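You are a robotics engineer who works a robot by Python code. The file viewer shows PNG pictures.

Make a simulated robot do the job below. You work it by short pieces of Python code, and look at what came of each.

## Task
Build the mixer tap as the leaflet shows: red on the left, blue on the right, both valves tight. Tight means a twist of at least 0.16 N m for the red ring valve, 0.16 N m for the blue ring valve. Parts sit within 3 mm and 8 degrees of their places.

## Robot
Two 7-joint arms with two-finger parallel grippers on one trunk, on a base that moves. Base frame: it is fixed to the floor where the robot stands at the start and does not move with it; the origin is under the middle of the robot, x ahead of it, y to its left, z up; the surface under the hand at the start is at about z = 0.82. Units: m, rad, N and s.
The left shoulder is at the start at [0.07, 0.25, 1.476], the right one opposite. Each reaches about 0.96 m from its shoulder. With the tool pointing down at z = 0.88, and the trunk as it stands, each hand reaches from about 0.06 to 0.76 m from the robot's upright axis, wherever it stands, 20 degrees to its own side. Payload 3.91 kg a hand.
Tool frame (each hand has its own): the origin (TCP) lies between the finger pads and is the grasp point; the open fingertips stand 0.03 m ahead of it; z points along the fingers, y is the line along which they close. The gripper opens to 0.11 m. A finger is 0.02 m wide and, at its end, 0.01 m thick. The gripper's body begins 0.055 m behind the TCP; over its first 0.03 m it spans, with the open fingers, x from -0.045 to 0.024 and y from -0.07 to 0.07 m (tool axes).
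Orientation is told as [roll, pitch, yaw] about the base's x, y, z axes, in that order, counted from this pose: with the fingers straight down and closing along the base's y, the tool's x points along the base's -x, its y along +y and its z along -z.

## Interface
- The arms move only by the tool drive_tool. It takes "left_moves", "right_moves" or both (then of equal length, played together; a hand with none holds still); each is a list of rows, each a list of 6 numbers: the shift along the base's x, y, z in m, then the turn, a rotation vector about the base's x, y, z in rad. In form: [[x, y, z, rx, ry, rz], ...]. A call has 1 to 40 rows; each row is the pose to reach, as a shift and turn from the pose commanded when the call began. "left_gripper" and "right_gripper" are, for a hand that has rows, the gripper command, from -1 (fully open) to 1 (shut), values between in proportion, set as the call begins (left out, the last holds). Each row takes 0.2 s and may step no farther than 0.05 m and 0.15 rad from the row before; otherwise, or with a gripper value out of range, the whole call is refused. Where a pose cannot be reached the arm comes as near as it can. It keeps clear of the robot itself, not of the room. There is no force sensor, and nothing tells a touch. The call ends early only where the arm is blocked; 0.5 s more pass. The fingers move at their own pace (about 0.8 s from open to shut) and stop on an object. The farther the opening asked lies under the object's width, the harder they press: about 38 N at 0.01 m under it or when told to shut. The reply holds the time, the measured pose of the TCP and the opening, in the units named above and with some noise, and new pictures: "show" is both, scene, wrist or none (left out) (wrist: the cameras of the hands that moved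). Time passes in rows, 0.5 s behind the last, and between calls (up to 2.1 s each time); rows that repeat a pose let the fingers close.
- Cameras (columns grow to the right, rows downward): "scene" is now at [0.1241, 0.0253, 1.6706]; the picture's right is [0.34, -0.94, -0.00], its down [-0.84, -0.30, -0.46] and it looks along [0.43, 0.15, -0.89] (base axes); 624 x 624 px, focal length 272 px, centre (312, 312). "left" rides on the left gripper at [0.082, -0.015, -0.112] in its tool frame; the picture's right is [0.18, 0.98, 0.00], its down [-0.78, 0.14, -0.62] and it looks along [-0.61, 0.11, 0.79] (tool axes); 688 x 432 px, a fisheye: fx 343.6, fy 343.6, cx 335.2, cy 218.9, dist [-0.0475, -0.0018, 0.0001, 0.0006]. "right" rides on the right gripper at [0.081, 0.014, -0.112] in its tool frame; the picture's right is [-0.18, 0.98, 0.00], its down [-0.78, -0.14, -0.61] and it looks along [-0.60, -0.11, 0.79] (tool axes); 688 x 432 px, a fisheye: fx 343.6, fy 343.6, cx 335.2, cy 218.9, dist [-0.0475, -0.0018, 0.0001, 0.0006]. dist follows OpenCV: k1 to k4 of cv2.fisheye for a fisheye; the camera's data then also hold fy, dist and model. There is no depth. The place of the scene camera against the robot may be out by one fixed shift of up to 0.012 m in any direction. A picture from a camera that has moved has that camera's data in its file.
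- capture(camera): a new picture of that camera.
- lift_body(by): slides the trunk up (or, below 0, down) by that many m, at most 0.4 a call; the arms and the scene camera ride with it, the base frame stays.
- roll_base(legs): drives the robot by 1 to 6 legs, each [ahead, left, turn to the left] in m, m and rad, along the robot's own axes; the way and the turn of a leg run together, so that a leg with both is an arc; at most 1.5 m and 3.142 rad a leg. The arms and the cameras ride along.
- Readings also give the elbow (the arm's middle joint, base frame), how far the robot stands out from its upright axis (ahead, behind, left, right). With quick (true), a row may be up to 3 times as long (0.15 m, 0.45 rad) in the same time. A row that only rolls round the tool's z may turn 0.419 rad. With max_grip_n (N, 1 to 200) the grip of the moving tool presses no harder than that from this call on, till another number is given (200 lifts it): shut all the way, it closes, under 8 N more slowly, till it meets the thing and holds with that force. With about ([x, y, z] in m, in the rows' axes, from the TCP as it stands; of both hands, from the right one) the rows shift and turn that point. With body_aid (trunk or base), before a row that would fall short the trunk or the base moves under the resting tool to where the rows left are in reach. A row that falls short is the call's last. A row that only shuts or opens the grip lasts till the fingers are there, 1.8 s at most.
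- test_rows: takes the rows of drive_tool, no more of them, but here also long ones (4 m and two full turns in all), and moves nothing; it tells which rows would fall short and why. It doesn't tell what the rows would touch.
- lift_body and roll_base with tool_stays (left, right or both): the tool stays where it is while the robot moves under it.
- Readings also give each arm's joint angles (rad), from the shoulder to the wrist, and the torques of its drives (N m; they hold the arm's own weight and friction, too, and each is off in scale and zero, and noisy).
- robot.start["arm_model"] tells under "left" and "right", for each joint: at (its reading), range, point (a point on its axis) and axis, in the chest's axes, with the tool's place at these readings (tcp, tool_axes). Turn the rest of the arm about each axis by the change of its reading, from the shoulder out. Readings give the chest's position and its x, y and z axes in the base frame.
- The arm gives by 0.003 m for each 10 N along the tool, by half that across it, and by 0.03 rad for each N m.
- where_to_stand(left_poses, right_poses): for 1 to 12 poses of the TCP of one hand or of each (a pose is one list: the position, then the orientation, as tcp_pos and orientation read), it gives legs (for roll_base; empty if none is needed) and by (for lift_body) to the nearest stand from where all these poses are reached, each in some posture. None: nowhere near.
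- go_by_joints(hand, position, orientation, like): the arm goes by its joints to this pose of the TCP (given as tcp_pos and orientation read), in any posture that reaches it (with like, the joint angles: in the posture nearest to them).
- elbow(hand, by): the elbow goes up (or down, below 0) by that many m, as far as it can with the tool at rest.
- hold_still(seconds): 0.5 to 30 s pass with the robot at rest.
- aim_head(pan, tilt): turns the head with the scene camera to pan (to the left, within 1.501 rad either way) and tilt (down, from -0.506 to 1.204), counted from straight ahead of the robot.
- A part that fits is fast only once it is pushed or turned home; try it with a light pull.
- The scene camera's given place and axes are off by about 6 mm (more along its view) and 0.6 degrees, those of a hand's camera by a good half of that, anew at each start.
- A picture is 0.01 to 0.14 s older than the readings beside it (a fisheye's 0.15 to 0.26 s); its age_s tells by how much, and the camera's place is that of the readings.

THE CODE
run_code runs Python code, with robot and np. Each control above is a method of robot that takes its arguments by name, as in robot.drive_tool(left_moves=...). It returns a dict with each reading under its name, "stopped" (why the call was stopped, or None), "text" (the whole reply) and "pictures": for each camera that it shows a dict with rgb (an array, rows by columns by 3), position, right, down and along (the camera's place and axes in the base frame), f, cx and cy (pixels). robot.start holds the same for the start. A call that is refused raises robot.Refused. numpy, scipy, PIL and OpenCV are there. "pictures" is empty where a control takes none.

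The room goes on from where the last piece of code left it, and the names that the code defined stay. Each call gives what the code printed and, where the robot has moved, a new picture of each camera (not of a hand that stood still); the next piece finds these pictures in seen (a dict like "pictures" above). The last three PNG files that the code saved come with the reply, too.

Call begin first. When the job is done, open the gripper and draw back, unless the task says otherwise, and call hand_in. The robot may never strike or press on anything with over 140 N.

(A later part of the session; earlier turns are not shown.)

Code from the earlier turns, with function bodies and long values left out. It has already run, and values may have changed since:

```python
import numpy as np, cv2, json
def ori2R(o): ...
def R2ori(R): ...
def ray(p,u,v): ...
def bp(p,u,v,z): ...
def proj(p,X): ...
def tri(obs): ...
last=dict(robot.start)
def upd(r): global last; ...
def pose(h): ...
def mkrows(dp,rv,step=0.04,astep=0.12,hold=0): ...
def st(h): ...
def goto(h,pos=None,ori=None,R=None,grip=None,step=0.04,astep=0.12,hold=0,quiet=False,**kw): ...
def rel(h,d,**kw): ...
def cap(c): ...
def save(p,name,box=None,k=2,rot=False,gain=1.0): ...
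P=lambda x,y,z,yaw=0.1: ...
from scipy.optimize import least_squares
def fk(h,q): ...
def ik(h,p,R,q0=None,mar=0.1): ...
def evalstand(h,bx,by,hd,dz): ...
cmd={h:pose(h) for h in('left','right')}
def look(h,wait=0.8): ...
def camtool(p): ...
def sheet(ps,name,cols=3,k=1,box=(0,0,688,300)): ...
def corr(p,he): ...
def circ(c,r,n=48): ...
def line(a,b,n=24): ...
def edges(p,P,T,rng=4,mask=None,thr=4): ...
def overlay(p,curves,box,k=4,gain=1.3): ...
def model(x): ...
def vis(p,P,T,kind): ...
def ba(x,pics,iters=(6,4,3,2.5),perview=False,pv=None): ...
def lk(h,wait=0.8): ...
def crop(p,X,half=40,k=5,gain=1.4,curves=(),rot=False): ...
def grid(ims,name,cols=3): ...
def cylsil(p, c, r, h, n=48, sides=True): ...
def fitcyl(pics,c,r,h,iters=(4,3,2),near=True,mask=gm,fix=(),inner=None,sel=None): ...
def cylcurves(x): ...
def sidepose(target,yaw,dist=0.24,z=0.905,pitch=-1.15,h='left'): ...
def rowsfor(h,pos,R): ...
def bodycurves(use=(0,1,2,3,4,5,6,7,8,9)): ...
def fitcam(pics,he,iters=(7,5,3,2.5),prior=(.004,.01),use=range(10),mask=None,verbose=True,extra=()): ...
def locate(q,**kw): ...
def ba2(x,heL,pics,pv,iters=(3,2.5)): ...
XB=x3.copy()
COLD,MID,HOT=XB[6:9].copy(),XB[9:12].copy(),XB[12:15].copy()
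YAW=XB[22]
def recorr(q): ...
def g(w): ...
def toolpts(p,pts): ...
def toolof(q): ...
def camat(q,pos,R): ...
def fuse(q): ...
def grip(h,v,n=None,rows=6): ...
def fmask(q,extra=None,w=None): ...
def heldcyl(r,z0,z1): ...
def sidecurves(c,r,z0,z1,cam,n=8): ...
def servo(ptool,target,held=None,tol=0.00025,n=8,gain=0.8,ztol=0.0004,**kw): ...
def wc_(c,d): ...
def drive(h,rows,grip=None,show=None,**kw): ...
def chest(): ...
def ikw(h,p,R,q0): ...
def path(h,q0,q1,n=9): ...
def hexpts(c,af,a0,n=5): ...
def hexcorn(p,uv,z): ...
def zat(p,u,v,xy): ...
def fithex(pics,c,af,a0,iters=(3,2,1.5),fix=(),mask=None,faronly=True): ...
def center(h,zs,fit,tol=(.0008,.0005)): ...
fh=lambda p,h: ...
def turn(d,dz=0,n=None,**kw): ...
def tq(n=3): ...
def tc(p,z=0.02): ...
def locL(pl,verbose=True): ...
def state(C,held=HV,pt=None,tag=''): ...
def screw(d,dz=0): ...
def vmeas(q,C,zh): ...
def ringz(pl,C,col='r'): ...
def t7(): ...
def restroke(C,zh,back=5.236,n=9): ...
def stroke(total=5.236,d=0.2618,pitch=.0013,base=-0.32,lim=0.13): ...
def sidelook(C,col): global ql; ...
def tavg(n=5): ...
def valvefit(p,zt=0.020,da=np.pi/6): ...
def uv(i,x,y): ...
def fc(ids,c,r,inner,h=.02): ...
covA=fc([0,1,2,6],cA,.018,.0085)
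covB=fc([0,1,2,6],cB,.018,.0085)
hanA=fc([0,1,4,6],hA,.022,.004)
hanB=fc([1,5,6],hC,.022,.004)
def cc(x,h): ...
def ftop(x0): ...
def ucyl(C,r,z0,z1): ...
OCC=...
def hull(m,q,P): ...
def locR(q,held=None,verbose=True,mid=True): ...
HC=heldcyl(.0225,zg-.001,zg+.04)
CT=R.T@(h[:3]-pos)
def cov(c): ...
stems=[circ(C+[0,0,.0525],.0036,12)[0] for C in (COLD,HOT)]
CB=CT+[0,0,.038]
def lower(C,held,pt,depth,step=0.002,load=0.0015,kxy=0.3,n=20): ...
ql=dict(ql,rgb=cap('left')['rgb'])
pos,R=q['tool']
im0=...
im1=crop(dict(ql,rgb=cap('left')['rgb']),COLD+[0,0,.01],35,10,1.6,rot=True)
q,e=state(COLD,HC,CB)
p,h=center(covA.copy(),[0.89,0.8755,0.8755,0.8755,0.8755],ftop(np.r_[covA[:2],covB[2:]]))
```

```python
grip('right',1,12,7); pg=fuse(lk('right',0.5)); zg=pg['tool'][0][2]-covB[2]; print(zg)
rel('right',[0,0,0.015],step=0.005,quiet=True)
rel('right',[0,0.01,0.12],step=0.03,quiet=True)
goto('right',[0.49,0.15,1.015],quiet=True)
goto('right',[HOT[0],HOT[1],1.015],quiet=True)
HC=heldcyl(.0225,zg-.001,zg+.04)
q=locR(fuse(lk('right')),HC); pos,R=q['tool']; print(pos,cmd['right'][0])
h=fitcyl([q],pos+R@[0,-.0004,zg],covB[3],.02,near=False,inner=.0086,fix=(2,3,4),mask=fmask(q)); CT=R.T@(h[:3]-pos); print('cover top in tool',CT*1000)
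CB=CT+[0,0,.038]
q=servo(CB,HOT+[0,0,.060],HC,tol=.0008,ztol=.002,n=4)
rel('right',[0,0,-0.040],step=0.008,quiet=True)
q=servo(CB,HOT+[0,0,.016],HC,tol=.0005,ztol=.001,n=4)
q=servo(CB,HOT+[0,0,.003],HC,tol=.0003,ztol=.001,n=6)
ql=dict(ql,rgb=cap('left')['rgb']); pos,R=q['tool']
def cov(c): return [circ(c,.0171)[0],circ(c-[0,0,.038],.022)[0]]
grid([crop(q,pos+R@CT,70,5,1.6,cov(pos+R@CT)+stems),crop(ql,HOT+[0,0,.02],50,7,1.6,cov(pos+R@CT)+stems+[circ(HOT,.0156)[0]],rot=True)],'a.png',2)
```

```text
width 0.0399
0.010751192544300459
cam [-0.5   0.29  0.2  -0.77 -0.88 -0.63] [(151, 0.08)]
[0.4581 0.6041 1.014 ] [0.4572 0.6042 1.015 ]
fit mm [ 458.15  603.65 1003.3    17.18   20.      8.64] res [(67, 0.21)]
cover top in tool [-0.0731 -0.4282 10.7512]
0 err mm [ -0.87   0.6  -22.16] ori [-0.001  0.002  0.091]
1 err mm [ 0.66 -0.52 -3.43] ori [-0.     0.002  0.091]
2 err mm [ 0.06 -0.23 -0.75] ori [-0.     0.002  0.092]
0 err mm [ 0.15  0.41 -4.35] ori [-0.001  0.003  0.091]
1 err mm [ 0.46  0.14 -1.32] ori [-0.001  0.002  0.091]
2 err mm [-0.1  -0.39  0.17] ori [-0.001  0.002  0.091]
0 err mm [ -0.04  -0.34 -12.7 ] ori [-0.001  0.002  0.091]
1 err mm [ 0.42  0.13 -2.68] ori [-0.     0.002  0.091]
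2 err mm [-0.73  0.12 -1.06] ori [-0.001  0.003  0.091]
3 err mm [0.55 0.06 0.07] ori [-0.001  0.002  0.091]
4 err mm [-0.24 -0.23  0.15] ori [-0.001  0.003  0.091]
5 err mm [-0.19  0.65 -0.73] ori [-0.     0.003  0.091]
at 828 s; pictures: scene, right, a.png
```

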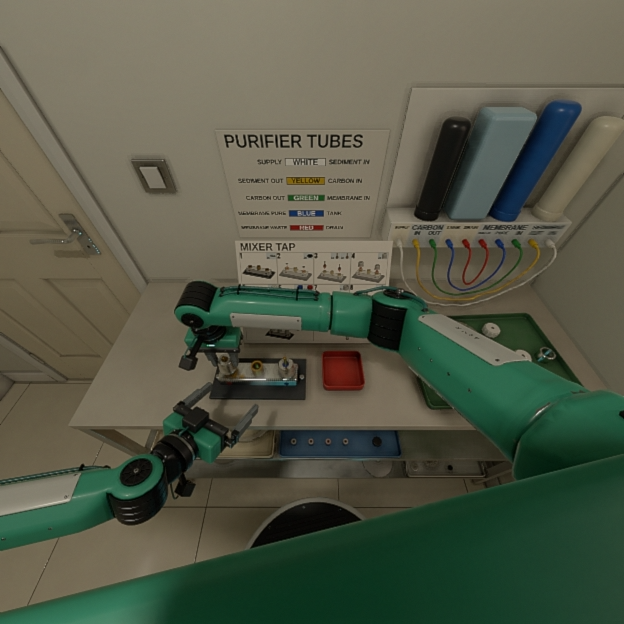

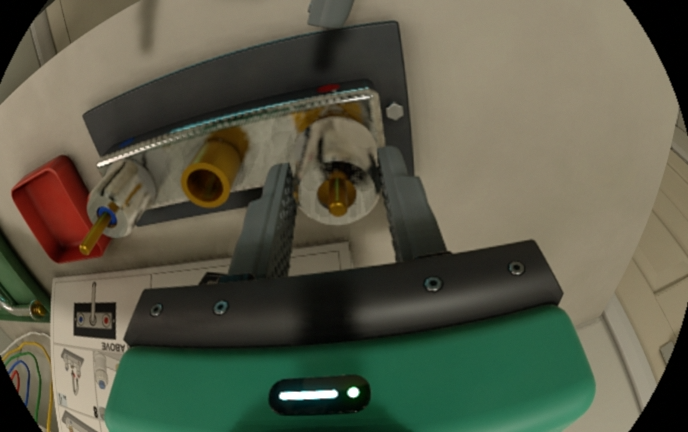

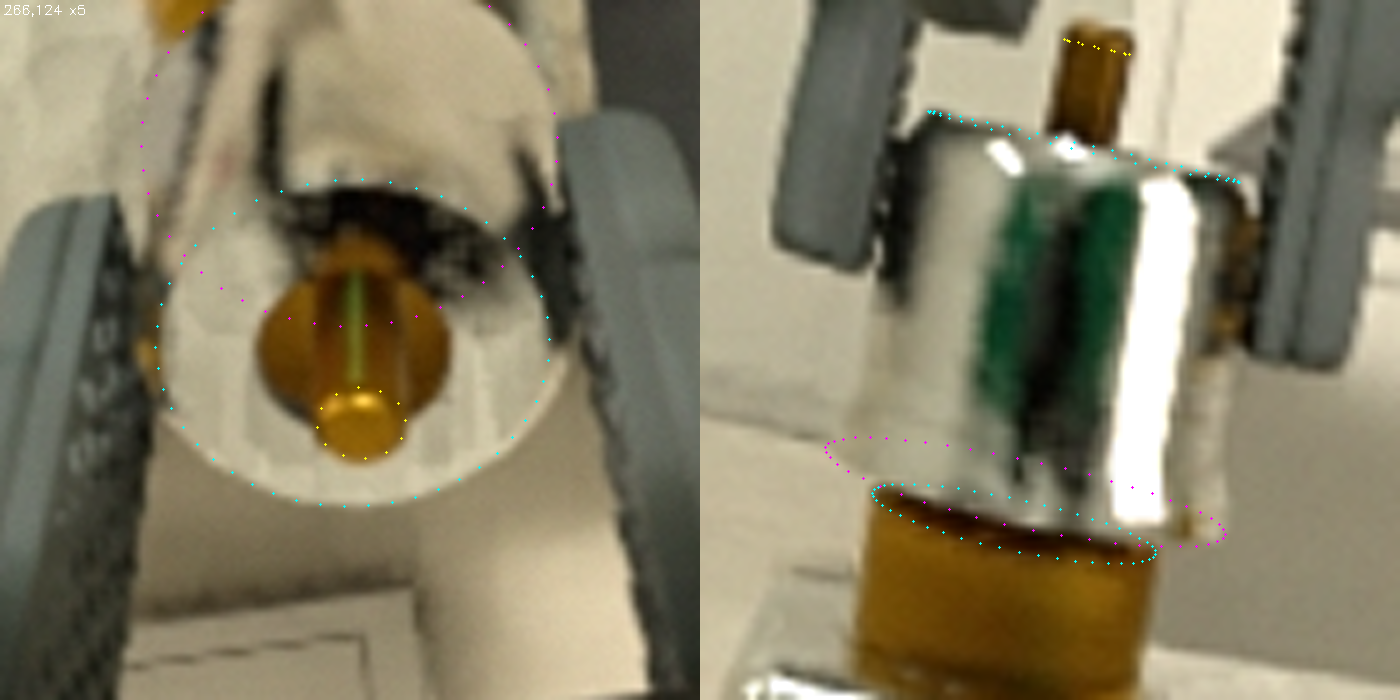

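```python
q,e=lower(HOT,HC,CB,-0.019,load=0.002)
ql=dict(ql,rgb=cap('left')['rgb']); pos,R=q['tool']
grid([crop(q,pos+R@CT,70,5,1.6),crop(ql,HOT+[0,0,.02],50,7,1.6,[circ(HOT-[0,0,.014],.022)[0]],rot=True)],'a.png',2)
```

```text
rel mm [ 0.15 -0.62  3.69] cmd-meas [0.1 0.5 1.4] q7 1.545 t1 20.6 t6 0.13 t7 -0.34 -0.26 w 0.0399
 rel mm [-0.19 -0.37  1.96] cmd-meas [0.4 0.4 1.1] q7 1.545 t1 19.78 t6 0.04 t7 -0.27 -0.15 w 0.0399
 rel mm [-0.57 -0.08 -0.35] cmd-meas [0.9 0.2 1.4] q7 1.543 t1 20.12 t6 0.15 t7 -0.32 -0.32 w 0.0399
 rel mm [ 0.11 -0.34 -2.75] cmd-meas [0.2 0.5 1.8] q7 1.538 t1 20.39 t6 0.02 t7 -0.35 -0.28 w 0.0399
 rel mm [ 0.57 -0.16 -3.71] cmd-meas [-0.2  0.4  0.8] q7 1.536 t1 20.44 t6 0.14 t7 -0.38 -0.38 w 0.0399
 rel mm [ 0.44 -0.01 -6.09] cmd-meas [-0.1  0.3  1.2] q7 1.538 t1 20.19 t6 0.13 t7 -0.41 -0.34 w 0.0399
 rel mm [ 0.14 -0.7  -7.68] cmd-meas [-0.   1.   0.8] q7 1.538 t1 19.84 t6 0.06 t7 -0.31 -0.39 w 0.0399
 rel mm [  0.46  -0.26 -10.04] cmd-meas [-0.4  0.8  1.1] q7 1.532 t1 19.52 t6 0.03 t7 -0.32 -0.28 w 0.0399
 rel mm [  0.2   -0.26 -12.54] cmd-meas [-0.2  0.8  1.6] q7 1.532 t1 20.6 t6 0.08 t7 -0.42 -0.32 w 0.0399
 rel mm [  0.25   0.17 -14.59] cmd-meas [-0.3  0.5  1.7] q7 1.531 t1 20.49 t6 0.11 t7 -0.32 -0.24 w 0.0399
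 rel mm [ -0.07   0.25 -15.22] cmd-meas [0.  0.4 0.3] q7 1.532 t1 18.41 t6 0.24 t7 -0.32 -0.39 w 0.0399
 rel mm [ -0.01   0.45 -15.63] cmd-meas [-0.   0.1 -1.3] q7 1.531 t1 17.05 t6 0.35 t7 -0.3 -0.35 w 0.0399
at 843 s; pictures: scene, right, a.png
```

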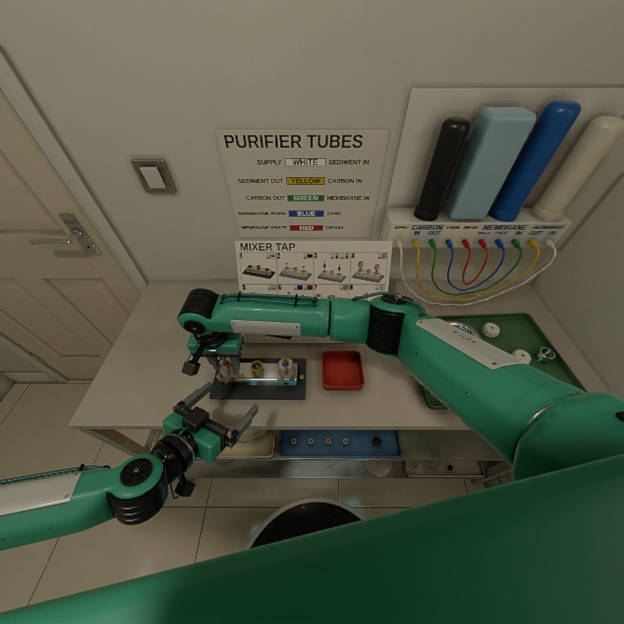

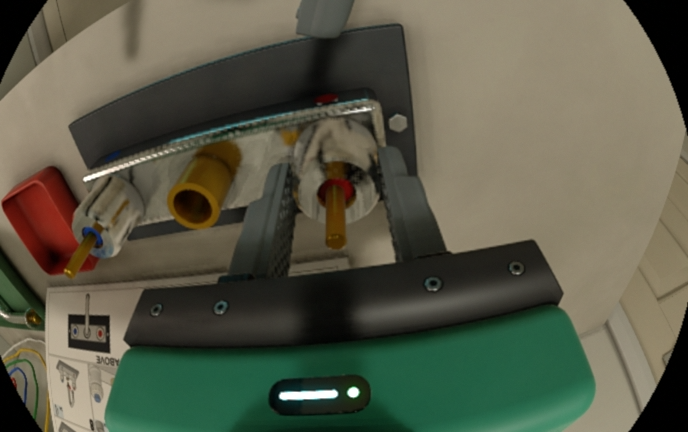

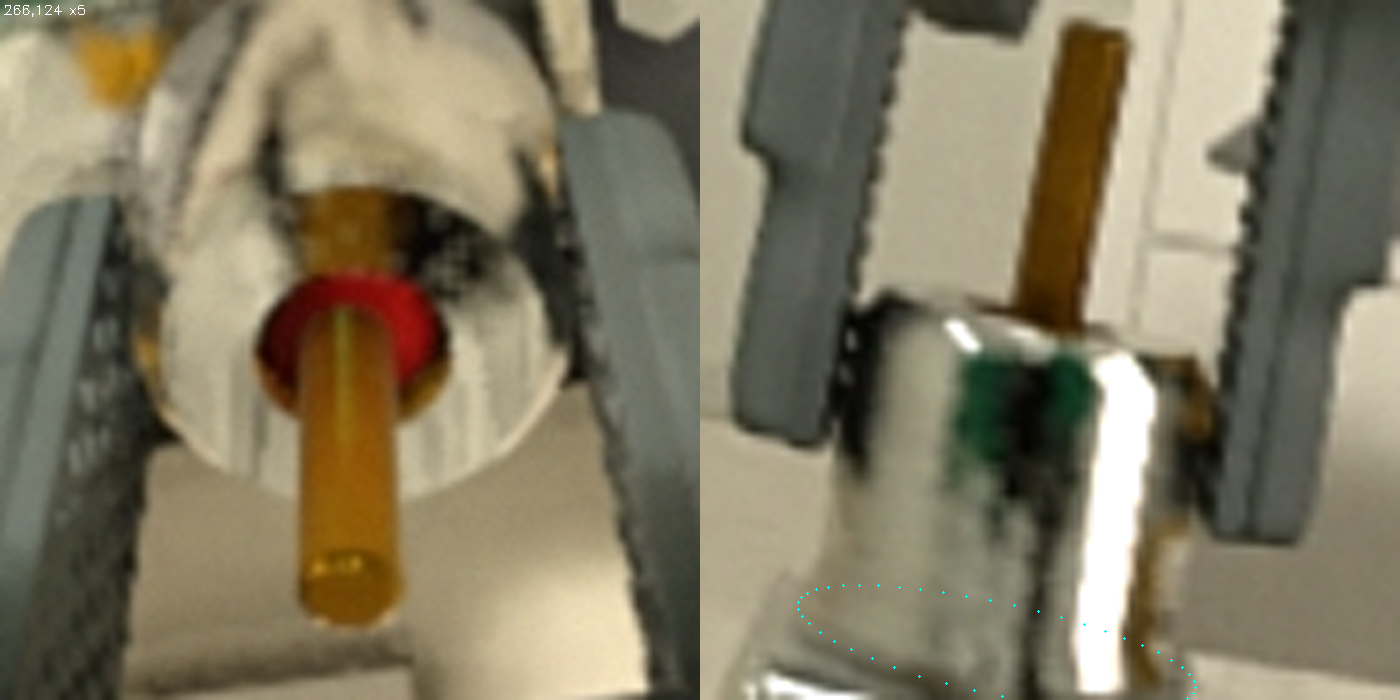

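```python
rel('right',[0,0,0.002],quiet=True); grip('right',g(0.058),rows=3)
rel('right',[0,0,0.075],step=0.02,quiet=True)
OCC['hot'].append(ucyl(HOT,.023,.869,.908))
SV=[]
for pos,o in [((.47,.59,1.0),(0,0,.1)),((.47,.53,1.02),(0,0,1.3)),((.49,.53,1.0),(0,0,.1)),((.47,.53,1.02),(0,0,-1.0)),((.47,.47,1.0),(0,0,.1))]:
    goto('right',pos,o,quiet=True,grip=g(0.11)); SV.append(locR(fuse(lk('right'))))
def tipfit(ps,C): return fitcyl(ps,C+[0,0,.054],.0037,.002,near=False,mask=fmask(ps[0]),iters=(3,2,2))
tH=tipfit(SV,HOT); tC=tipfit(SV,COLD); print((tH[:3]-HOT)*1000,(tC[:3]-COLD)*1000)
ql=locL(fuse(lk('left',0.5))) if False else dict(ql,rgb=cap('left')['rgb'])
grid([crop(p,t[:3],18,7,1.6,[circ(t[:3],t[3],16)[0]],rot=(p is ql)) for t in (tH,tC) for p in SV+[ql]],'a.png',6)
```

```text
width 0.058
cam [-0.2  -0.73  0.58  0.03 -1.25 -0.53] [(166, 0.09)]
cam [ 0.41 -0.44  0.85 -0.73  1.14  1.6 ] [(154, 0.08)]
cam [ 0.01 -0.44  0.22  0.33 -0.42  0.23] [(166, 0.09)]
cam [ 0.12 -0.18  0.07  0.4  -1.45 -0.81] [(158, 0.08)]
cam [ 0.14 -0.69  0.88  0.33  0.38  0.7 ] [(159, 0.07)]
fit mm [457.06 604.22 935.91   3.76   2.     0.  ] res [(19, 0.29), (25, 0.14), (23, 0.51), (27, 0.2), (24, 0.05)]
fit mm [470.82 455.65 936.72   3.69   2.     0.  ] res [(25, 0.09), (26, 0.19), (19, 0.47), (21, 0.42), (25, 0.3)]
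[-0.1432  0.0219 52.7446] [-0.2667  0.0272 53.4877]
at 860 s; pictures: scene, right, a.png
```

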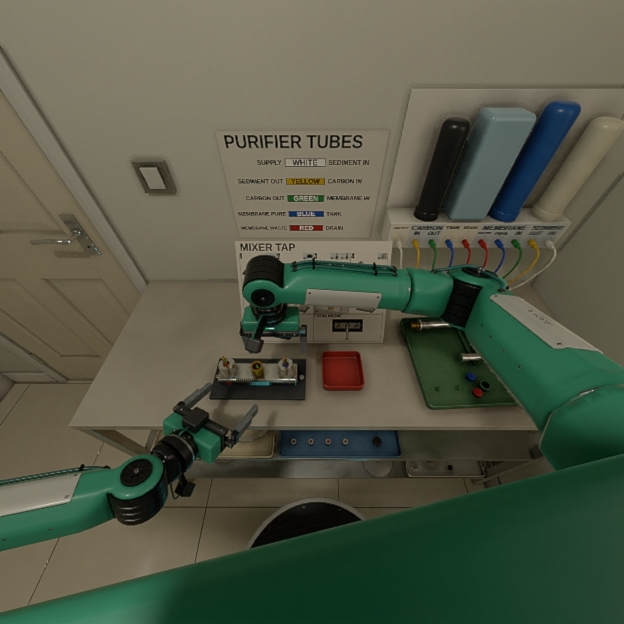

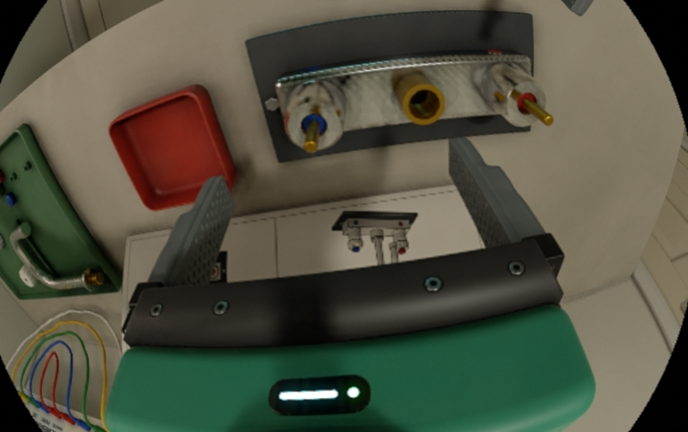

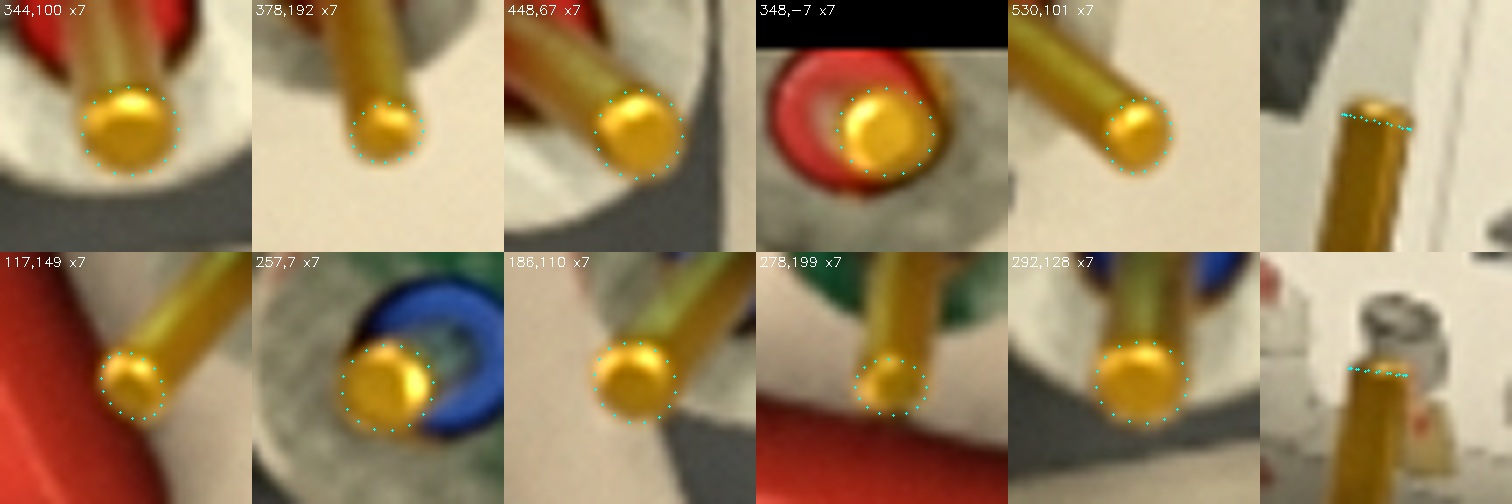

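```python
goto('right',[0.49,0.10,1.0],quiet=True,grip=g(0.060))
goto('right',[hanA[0],hanA[1],0.95],[0,0,-0.9],quiet=True); print(last['right_elbow'],last['right_joint angles'])
goto('right',[hanA[0],hanA[1],0.895],step=0.015,quiet=True)
p,h=center(hanA.copy(),[0.878,0.8625,0.8625,0.8625,0.8625],ftop(hanA))
im0=crop(p,h[:3],70,5,1.4,cc(h,.024))
grip('right',1,25,7); pg=fuse(lk('right',0.5)); zg=pg['tool'][0][2]-hanA[2]; print(zg)
grid([im0,crop(pg,h[:3],70,5,1.4)],'a.png',2)
```

```text
[0.2668, -0.2757, 1.2931] [0.834, 1.564, -1.264, 1.546, 1.58, -1.141, 1.178]
fit mm [ 597.91 -196.28  849.6    19.87   20.      4.24] res [(71, 0.31)]
offset tool [1.76 1.43] z 0.8939 ori [-0.001  0.001 -0.902]
fit mm [ 598.06 -198.06  849.6    19.87   20.      4.26] res [(72, 0.25)]
offset tool [-0.85 -0.24] z 0.8768 ori [-0.001  0.004 -0.903]
fit mm [ 598.31 -196.8   849.6    19.87   20.      4.29] res [(69, 0.28)]
offset tool [0.59 0.16] z 0.8606 ori [-0.001  0.004 -0.903]
width 0.0438
0.011332609907466762
at 875 s; pictures: scene, right, a.png
```

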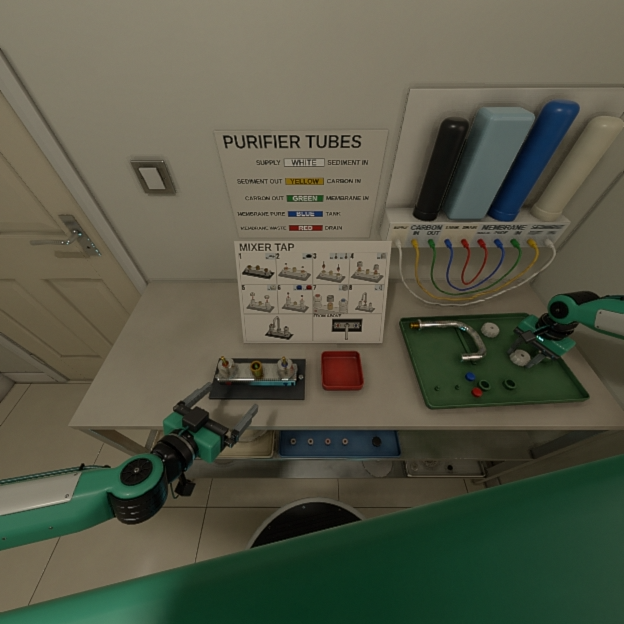

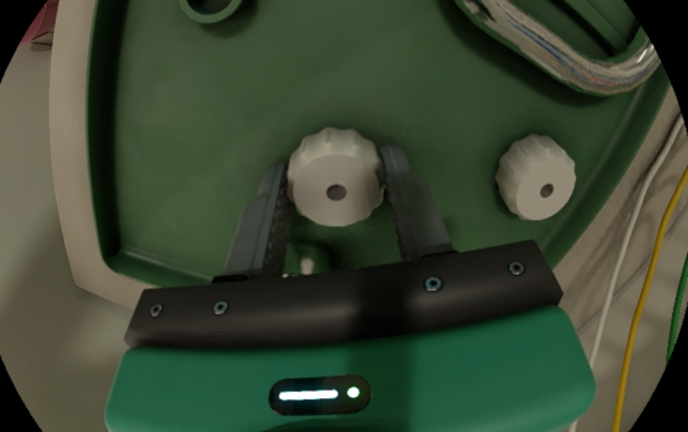

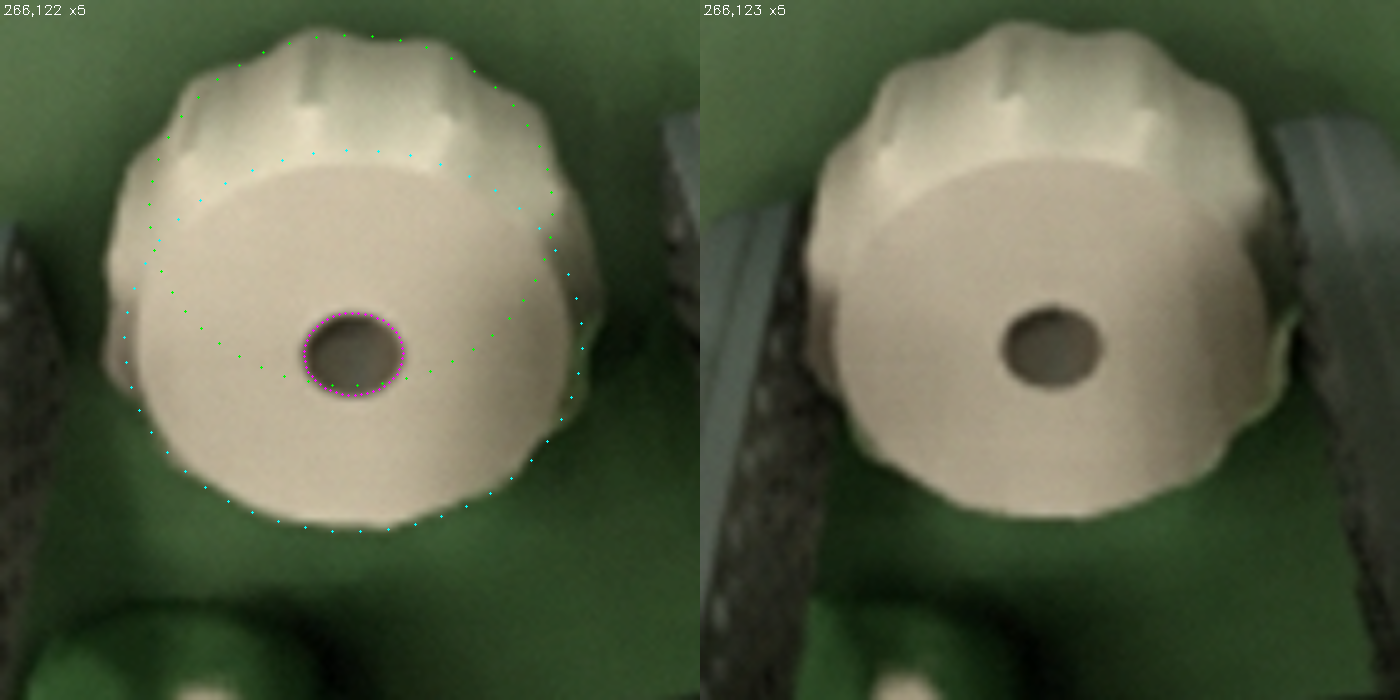

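```python
rel('right',[0,0,0.015],step=0.005,quiet=True)
rel('right',[0,0.0,0.12],step=0.03,quiet=True)
goto('right',[0.49,0.15,1.0],[0,0,YAW],quiet=True)
goto('right',[HOT[0],HOT[1],1.0],quiet=True)
HH=heldcyl(.024,zg-.001,zg+.026)
def holefit(q,zt,r=.00425):
    pos,R=toolof(q); x=np.r_[pos+R@[0,-.0004,zt],r]
    for rng in(4,2,2):
        P,T=circ(x[:3],x[3]); e,nn,ok=edges(q,P,T,rng)
        f=lambda z: ((proj(q,circ([z[0],z[1],x[2]],z[2])[0][ok])-e[ok])*nn[ok]).sum(1)
        z=least_squares(f,x[[0,1,3]],loss='soft_l1',f_scale=.4,x_scale=1e-3).x; x[[0,1,3]]=z
    t=R.T@(x[:3]-pos); print('hole in tool',t*1000,'r',x[3]*1000); return t
q=locR(fuse(lk('right')),HH); HT=holefit(q,zg); HB=HT+[0,0,.024]
TIPH=HOT+[-.0001,0,.054]; TIPC=COLD+[-.0001,0,.054]
q=servo(HB,TIPH+[0,0,.004],HH,tol=.0004,ztol=.001,n=6)
def locL2(pl):
    cam=pl['position']
    extra=sidecurves(MID,XB[17],MID[2]-.02,MID[2]-.001,cam,14)
    for C in STEMS: extra+=sidecurves(C,.00375,C[2]+.027,C[2]+.051,cam,10)
    cv=model(XB); extra+=[(cv[i][0],cv[i][1],'o') for i in(2,)]
    he=fitcam([pl],np.zeros(6),iters=(3,2,2),prior=(.0004,.0015),use=(),extra=extra); return corr(pl,he)
STEMS=[HOT,COLD]
ql=locL2(fuse(lk('left',0.5))); pos,R=q['tool']
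def han(c,h=.024): return [circ(c,.019)[0],circ(c-[0,0,h],.021)[0]]
stems=[circ(C,.00375,12)[0] for C in (TIPC,TIPH)]
grid([crop(q,pos+R@HT,70,5,1.4,[circ(pos+R@HT,.00425)[0]]+stems),crop(ql,TIPH+[0,0,.005],50,7,1.6,han(pos+R@HT)+stems+[circ(MID,.0149)[0]],rot=True)],'a.png',2)
```

```text
cam [ 0.58 -0.87  0.79 -0.54  0.4  -2.9 ] [(145, 0.09)]
hole in tool [ 0.5386 -0.4077 11.3334] r 4.265388874884664
0 err mm [  0.16  -0.05 -20.6 ] ori [-0.003  0.001  0.092]
1 err mm [ 0.04  1.33 -4.67] ori [-0.003  0.002  0.092]
2 err mm [ 0.53 -0.08 -1.03] ori [-0.003  0.002  0.091]
3 err mm [ 0.32 -0.4  -0.77] ori [-0.003  0.002  0.092]
4 err mm [-0.5  -0.67 -0.69] ori [-0.003  0.002  0.092]
5 err mm [-0.4   0.15  0.48] ori [-0.003  0.001  0.091]
cam [ 0.02 -0.74  0.82  0.42  2.4  -3.31] [(84, 0.26)]
at 892 s; pictures: scene, right, a.png
```

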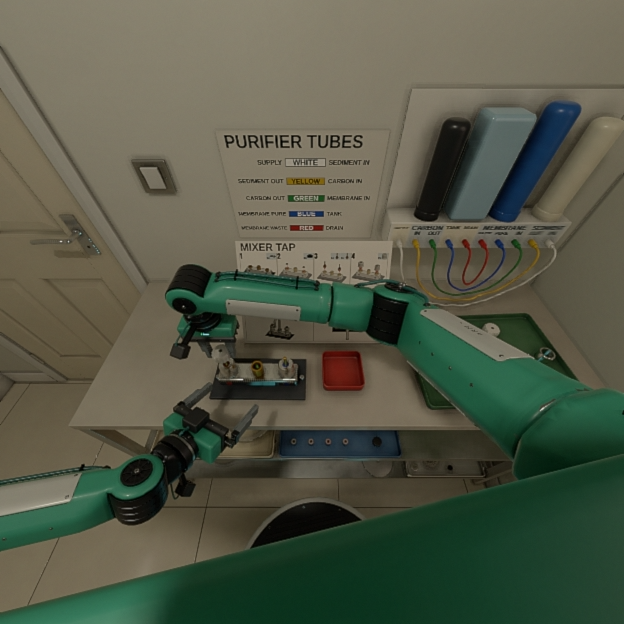

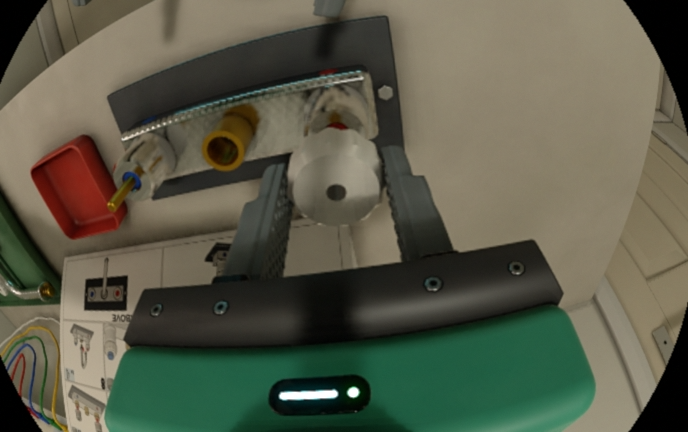

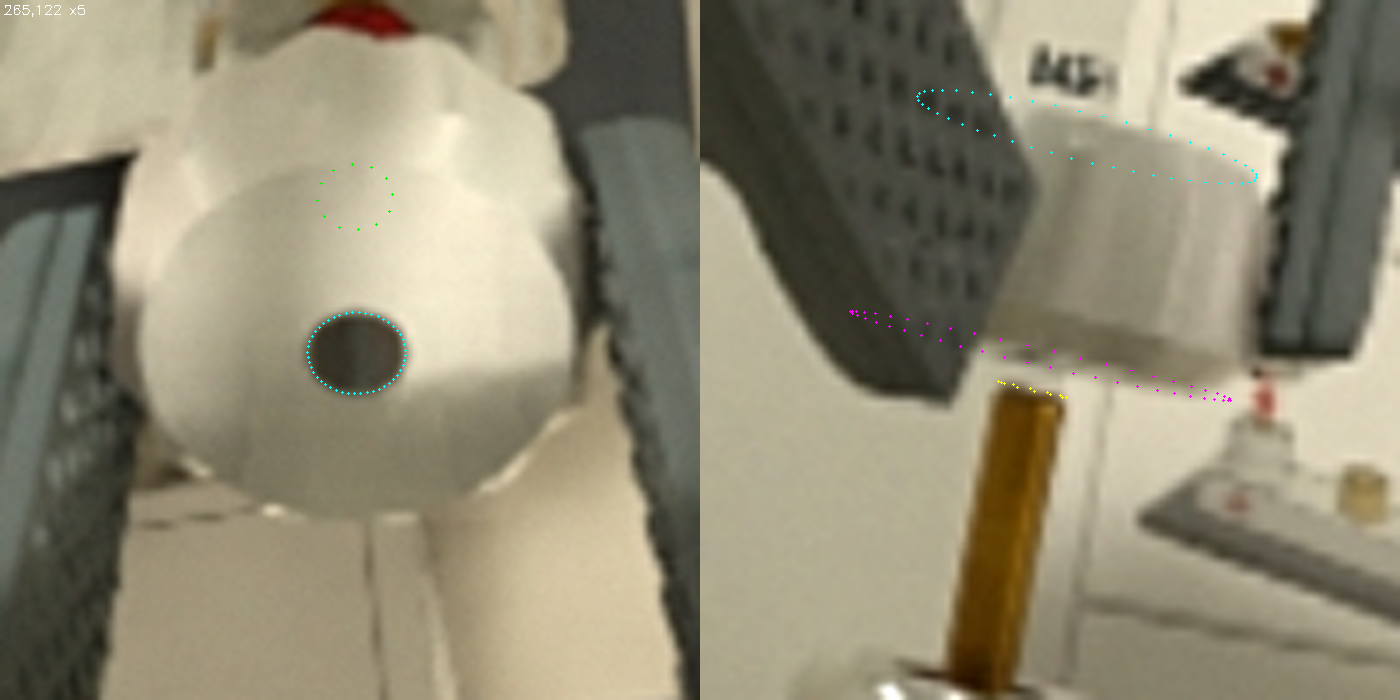

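```python
q=servo(HB,TIPH+[0,0,.001],HH,tol=.0003,ztol=.0007,n=5,gain=0.6)
q,e=lower(TIPH,HH,HB,-0.032,step=0.0015,load=0.002,n=22)
ql=dict(ql,rgb=cap('left')['rgb']); pos,R=q['tool']
grid([crop(q,pos+R@HT,70,5,1.4),crop(ql,TIPH+[0,0,-.01],50,7,1.6,stems,rot=True)],'a.png',2)
```

```text
0 err mm [-0.37  0.14 -2.53] ori [-0.003  0.001  0.092]
1 err mm [ 0.3   0.54 -0.97] ori [-0.003  0.002  0.092]
2 err mm [0.46 0.32 0.15] ori [-0.003  0.001  0.091]
3 err mm [-0.33  0.06 -0.76] ori [-0.003  0.002  0.092]
4 err mm [-0.37  0.07 -0.74] ori [-0.003  0.002  0.092]
 rel mm [ 0.37 -0.09  1.74] cmd-meas [-0.4  0.3  1.1] q7 1.555 t1 20.46 t6 0.0 t7 -0.29 -0.26 w 0.0438
 rel mm [ 0.14 -0.65 -0.57] cmd-meas [-0.2  0.8  1.9] q7 1.555 t1 19.64 t6 0.05 t7 -0.37 -0.28 w 0.0438
 rel mm [-0.09 -0.33 -1.75] cmd-meas [-0.   0.7  1.6] q7 1.555 t1 20.15 t6 0.13 t7 -0.37 -0.28 w 0.0438
 rel mm [-0.28 -0.08 -3.38] cmd-meas [0.2 0.6 1.7] q7 1.553 t1 20.7 t6 0.03 t7 -0.25 -0.3 w 0.0438
 rel mm [-0.42  0.08 -4.53] cmd-meas [0.4 0.4 1.4] q7 1.553 t1 20.68 t6 0.13 t7 -0.27 -0.27 w 0.0438
 rel mm [-0.63  0.34 -6.21] cmd-meas [0.7 0.1 1.5] q7 1.552 t1 20.34 t6 0.12 t7 -0.3 -0.34 w 0.0438
 rel mm [ 0.37 -0.03 -7.82] cmd-meas [-0.1  0.4  1.7] q7 1.548 t1 20.66 t6 0.15 t7 -0.37 -0.24 w 0.0438
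 rel mm [ 0.13  0.01 -8.82] cmd-meas [0.1 0.4 1.2] q7 1.557 t1 19.69 t6 0.12 t7 -0.28 -0.32 w 0.0438
 rel mm [  0.01   0.21 -10.7 ] cmd-meas [0.1 0.2 1.5] q7 1.555 t1 19.95 t6 0.09 t7 -0.34 -0.27 w 0.0438
 rel mm [ -0.18  -0.41 -11.97] cmd-meas [0.3 0.7 1.3] q7 1.555 t1 20.03 t6 0.12 t7 -0.27 -0.41 w 0.0438
 rel mm [ -0.38  -0.2  -13.1 ] cmd-meas [0.6 0.6 0.9] q7 1.555 t1 20.27 t6 -0.01 t7 -0.32 -0.38 w 0.0438
 rel mm [  0.11   0.21 -15.33] cmd-meas [0.2 0.3 1.7] q7 1.552 t1 19.3 t6 0.09 t7 -0.34 -0.36 w 0.0438
 rel mm [  0.31  -0.2  -17.19] cmd-meas [-0.1  0.6  2. ] q7 1.55 t1 21.58 t6 0.12 t7 -0.35 -0.22 w 0.0438
 rel mm [  0.3   -0.08 -18.25] cmd-meas [-0.1  0.6  1.6] q7 1.55 t1 20.45 t6 0.05 t7 -0.19 -0.37 w 0.0438
 rel mm [  0.34   0.12 -19.1 ] cmd-meas [-0.3  0.4  0.9] q7 1.546 t1 21.02 t6 0.21 t7 -0.36 -0.39 w 0.0438
 rel mm [  0.12   0.27 -21.56] cmd-meas [-0.1  0.2  1.9] q7 1.548 t1 21.03 t6 0.12 t7 -0.32 -0.47 w 0.0438
 rel mm [ -0.26   0.45 -22.74] cmd-meas [ 0.2 -0.1  1.6] q7 1.548 t1 20.04 t6 0.13 t7 -0.29 -0.26 w 0.0438
 rel mm [  0.32  -0.16 -23.74] cmd-meas [-0.3  0.4  1.1] q7 1.545 t1 20.34 t6 0.0 t7 -0.49 -0.29 w 0.0438
 rel mm [ -0.38  -0.05 -25.65] cmd-meas [0.3 0.4 1.5] q7 1.546 t1 19.99 t6 -0.01 t7 -0.26 -0.26 w 0.0438
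 rel mm [ -0.61   0.11 -26.81] cmd-meas [0.7 0.2 1.1] q7 1.546 t1 20.18 t6 0.0 t7 -0.3 -0.36 w 0.0438
 rel mm [  0.21   0.22 -27.9 ] cmd-meas [0.  0.1 0.7] q7 1.543 t1 20.19 t6 0.11 t7 -0.41 -0.37 w 0.0438
 rel mm [  0.29   0.15 -30.01] cmd-meas [-0.1  0.1  1.3] q7 1.539 t1 20.87 t6 0.4 t7 -0.4 -0.2 w 0.0438
 rel mm [  0.12  -0.52 -31.23] cmd-meas [-0.   0.7  1.1] q7 1.541 t1 20.54 t6 -0.06 t7 -0.22 -0.35 w 0.0438
at 923 s; pictures: scene, right, a.png
```

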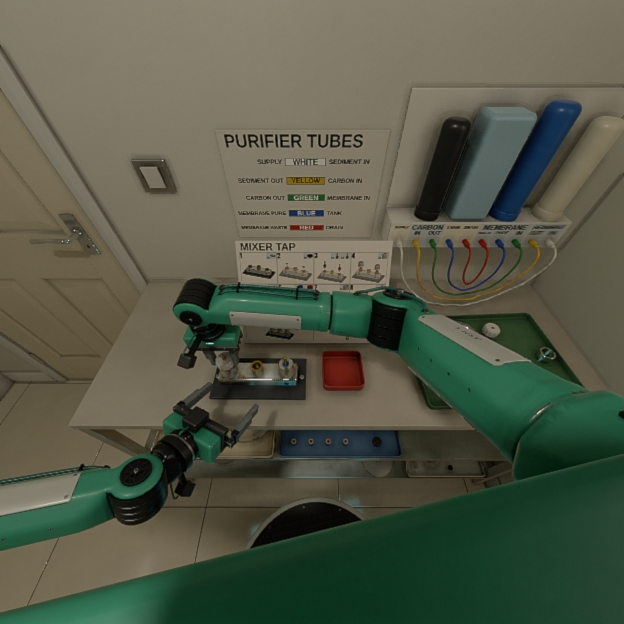

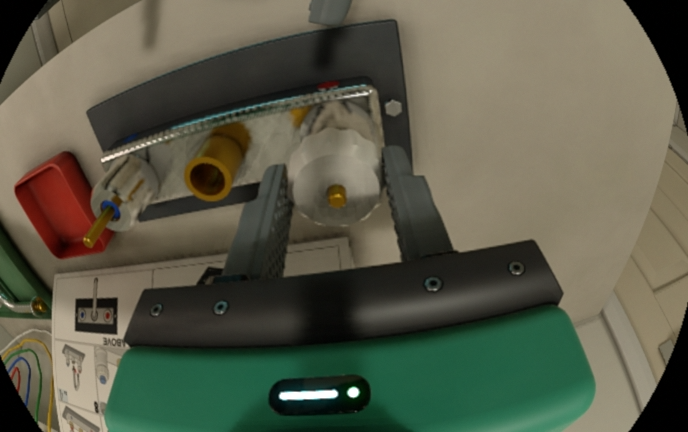

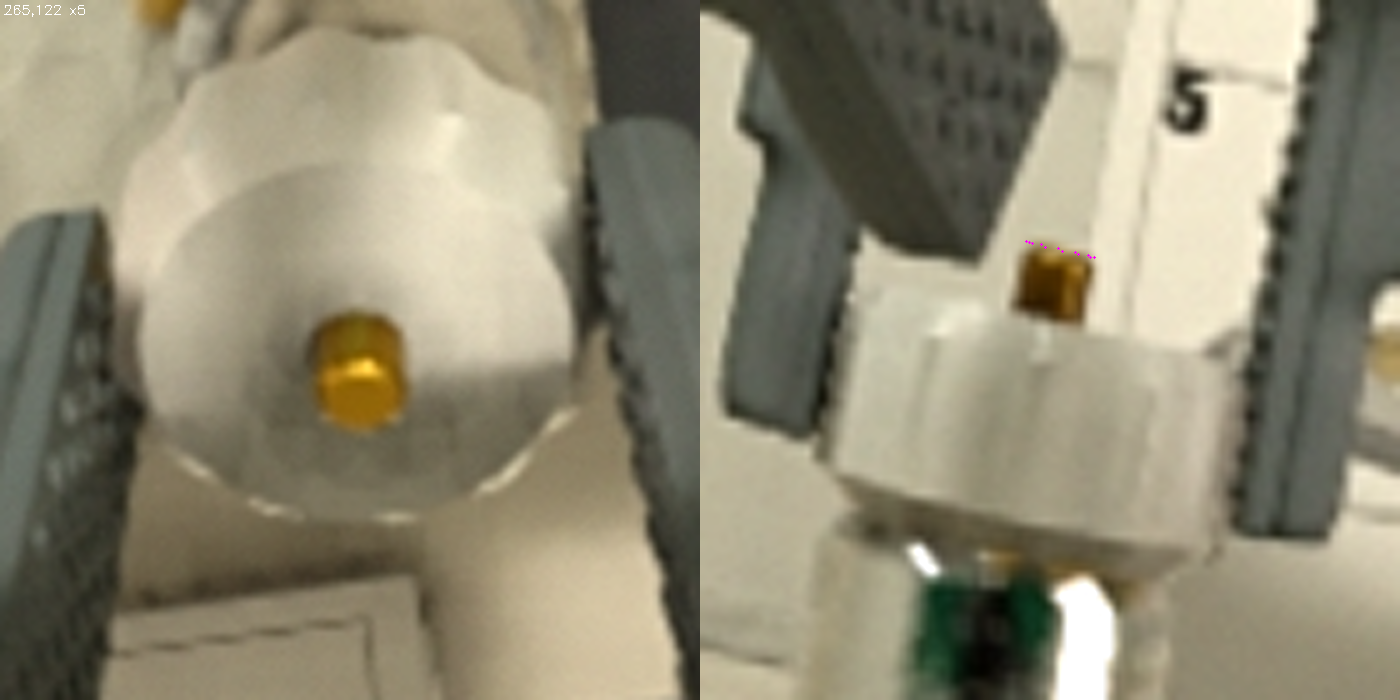

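```python
for dz in(-.0015,-.0015,-.002,-.002,0.006,0.002,0.002):
    rel('right',[0,0,dz],step=0.001,quiet=True); q,e=state(TIPH,HH,HB,tag=dz)
    if dz==-.002: im0=crop(dict(ql,rgb=cap('left')['rgb']),TIPH+[0,0,-.02],45,8,1.6,rot=True)
im1=crop(dict(ql,rgb=cap('left')['rgb']),TIPH+[0,0,-.02],45,8,1.6,rot=True)
grid([im0,im1],'a.png',2)
```

```text
-0.0015 rel mm [  0.26  -0.24 -31.86] cmd-meas [-0.1  0.5  0.2] q7 1.541 t1 19.07 t6 0.05 t7 -0.26 -0.25 w 0.0438
-0.0015 rel mm [  0.28  -0.22 -31.9 ] cmd-meas [-0.1  0.5 -1.3] q7 1.541 t1 17.02 t6 0.34 t7 -0.24 -0.36 w 0.0438
-0.002 rel mm [  0.25  -0.21 -31.92] cmd-meas [ 0.   0.5 -3.2] q7 1.541 t1 15.22 t6 0.49 t7 -0.36 -0.37 w 0.0438
-0.002 rel mm [  0.27  -0.19 -31.95] cmd-meas [-0.   0.5 -5.2] q7 1.538 t1 13.02 t6 0.8 t7 -0.43 -0.36 w 0.0438
0.006 rel mm [  0.28   0.15 -31.91] cmd-meas [-0.1  0.1  0.7] q7 1.541 t1 18.65 t6 0.25 t7 -0.31 -0.32 w 0.0438
0.002 rel mm [ -0.12  -0.61 -30.18] cmd-meas [0.2 0.8 1. ] q7 1.541 t1 20.0 t6 0.14 t7 -0.33 -0.28 w 0.0438
0.002 rel mm [  0.2   -0.14 -28.4 ] cmd-meas [-0.1  0.3  1.2] q7 1.543 t1 20.48 t6 0.09 t7 -0.17 -0.47 w 0.0438
at 932 s; pictures: scene, a.png
```

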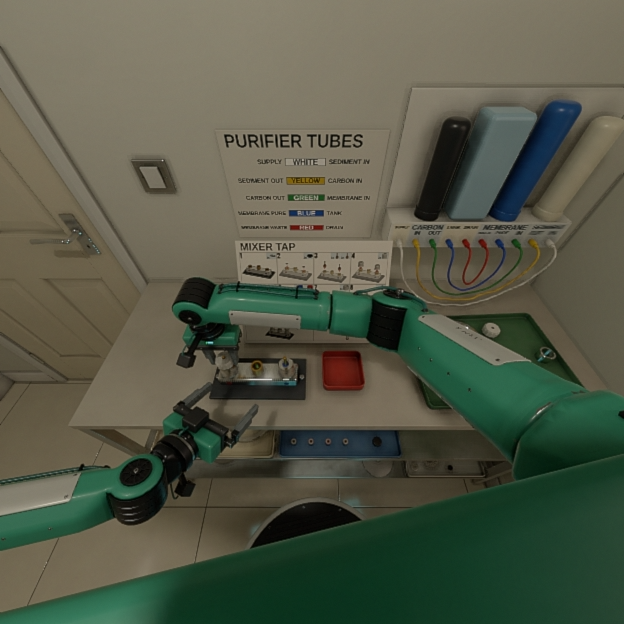

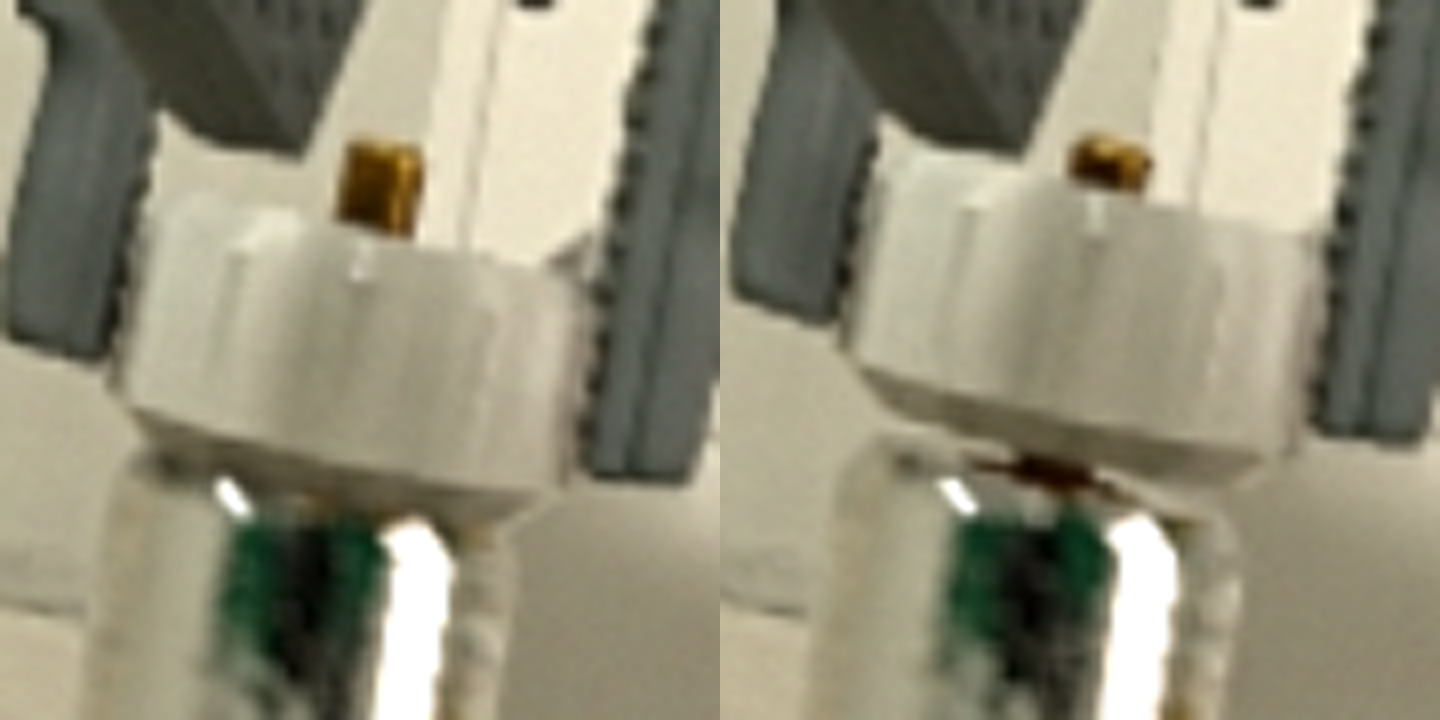

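```python
rel('right',[0,0,-0.004],step=0.001,quiet=True); q,e=state(TIPH,HH,HB)
grip('right',g(0.060),rows=3)
rel('right',[0,0,0.06],step=0.02,quiet=True)
OCC['hot'].append(ucyl(HOT,.0235,.905,.931))
goto('right',[0.49,0.10,1.0],quiet=True)
goto('right',[hanB[0],hanB[1],0.95],[0,0,-0.9],quiet=True); print(last['right_elbow'],last['right_joint angles'])
goto('right',[hanB[0],hanB[1],0.895],step=0.015,quiet=True)
p,h=center(hanB.copy(),[0.885,0.878,0.878],ftop(np.r_[hanB[:2],hanA[2:]]))
```

```text
rel mm [  0.18   0.24 -31.92] cmd-meas [-0.  -0.   0.8] q7 1.539 t1 17.53 t6 0.2 t7 -0.2 -0.24 w 0.0438
width 0.0599
[0.3377, -0.2293, 1.233] [0.902, 1.302, -1.143, 1.326, 1.461, -1.311, 1.196]
fit mm [ 689.93 -143.89  849.6    19.87   20.      4.24] res [(73, 0.37)]
offset tool [ 0.67 -0.24] z 0.893 ori [ 0.002  0.003 -0.897]
fit mm [ 690.86 -143.76  849.6    19.87   20.      4.24] res [(72, 0.33)]
offset tool [0.87 0.52] z 0.8838 ori [ 0.002  0.002 -0.897]
fit mm [ 691.31 -144.15  849.6    19.87   20.      4.27] res [(70, 0.28)]
offset tool [-1.31  0.47] z 0.877 ori [ 0.001  0.001 -0.898]
at 948 s; pictures: scene, right
```

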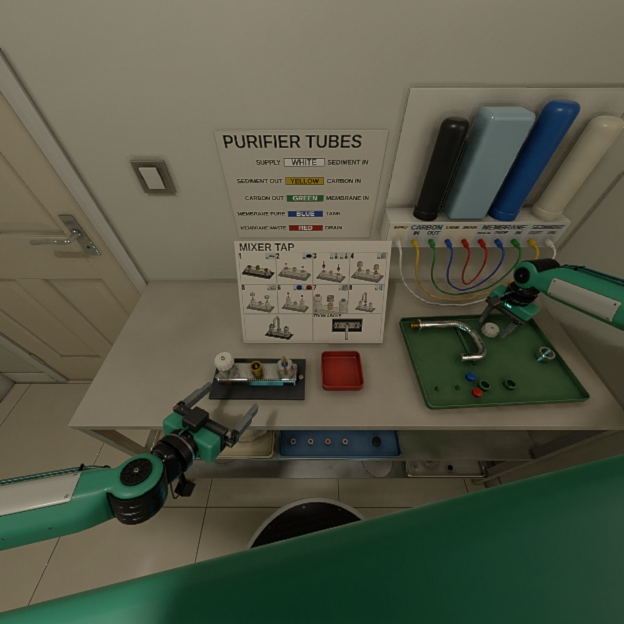

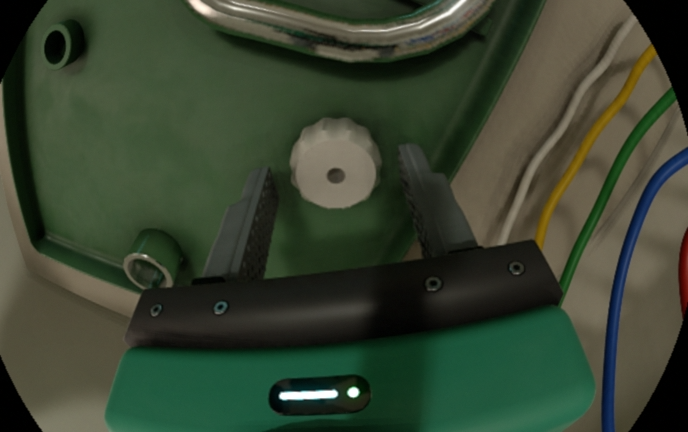

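```python
p,h=center(h,[0.866,0.863,0.863,0.863,0.863],ftop(np.r_[hanB[:2],hanA[2:]]))
grip('right',1,25,7); pg=fuse(lk('right',0.5)); zg=pg['tool'][0][2]-hanA[2]; print(zg)
rel('right',[0,0,0.015],step=0.005,quiet=True)
rel('right',[-0.02,0.0,0.12],step=0.03,quiet=True)
goto('right',[0.49,0.15,1.0],[0,0,YAW],quiet=True)
goto('right',[COLD[0],COLD[1],1.0],quiet=True)
HH=heldcyl(.024,zg-.001,zg+.026)
q=locR(fuse(lk('right')),HH); HT=holefit(q,zg); HB=HT+[0,0,.024]
q=servo(HB,TIPC+[0,0,.004],HH,tol=.0004,ztol=.001,n=6,gain=0.7)
ql=dict(ql,rgb=cap('left')['rgb']); pos,R=q['tool']
grid([crop(q,pos+R@HT,70,5,1.4,[circ(pos+R@HT,.00425)[0]]+stems),crop(ql,TIPC+[0,0,.005],39,9,1.6,han(pos+R@HT)+stems+[circ(MID,.0149)[0]],rot=True)[:700,:700]],'a.png',2)
```

```text
fit mm [ 690.67 -143.8   849.6    19.87   20.      4.25] res [(71, 0.29)]
offset tool [-0.16 -0.49] z 0.8767 ori [-0.     0.002 -0.897]
fit mm [ 690.42 -143.42  849.6    19.87   20.      4.27] res [(68, 0.28)]
offset tool [ 1.19 -0.27] z 0.8647 ori [ 0.001  0.002 -0.898]
fit mm [ 690.82 -143.12  849.6    19.87   20.      4.25] res [(68, 0.27)]
offset tool [0.22 0.23] z 0.8614 ori [ 0.001  0.002 -0.897]
width 0.0438
0.012250045325033487
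cam [ 0.82 -0.59  1.37 -0.72  1.05  2.47] [(150, 0.09)]
hole in tool [ 0.0863 -0.3305 12.2501] r 4.2567544859489805
0 err mm [ -0.83  -1.39 -20.55] ori [-0.001  0.001  0.092]
1 err mm [ 0.7   0.31 -5.25] ori [-0.001  0.001  0.093]
2 err mm [ 0.01  0.89 -2.27] ori [-0.002  0.001  0.092]
3 err mm [ 0.3  -0.03 -0.28] ori [-0.001  0.001  0.093]
at 968 s; pictures: scene, right, a.png
```

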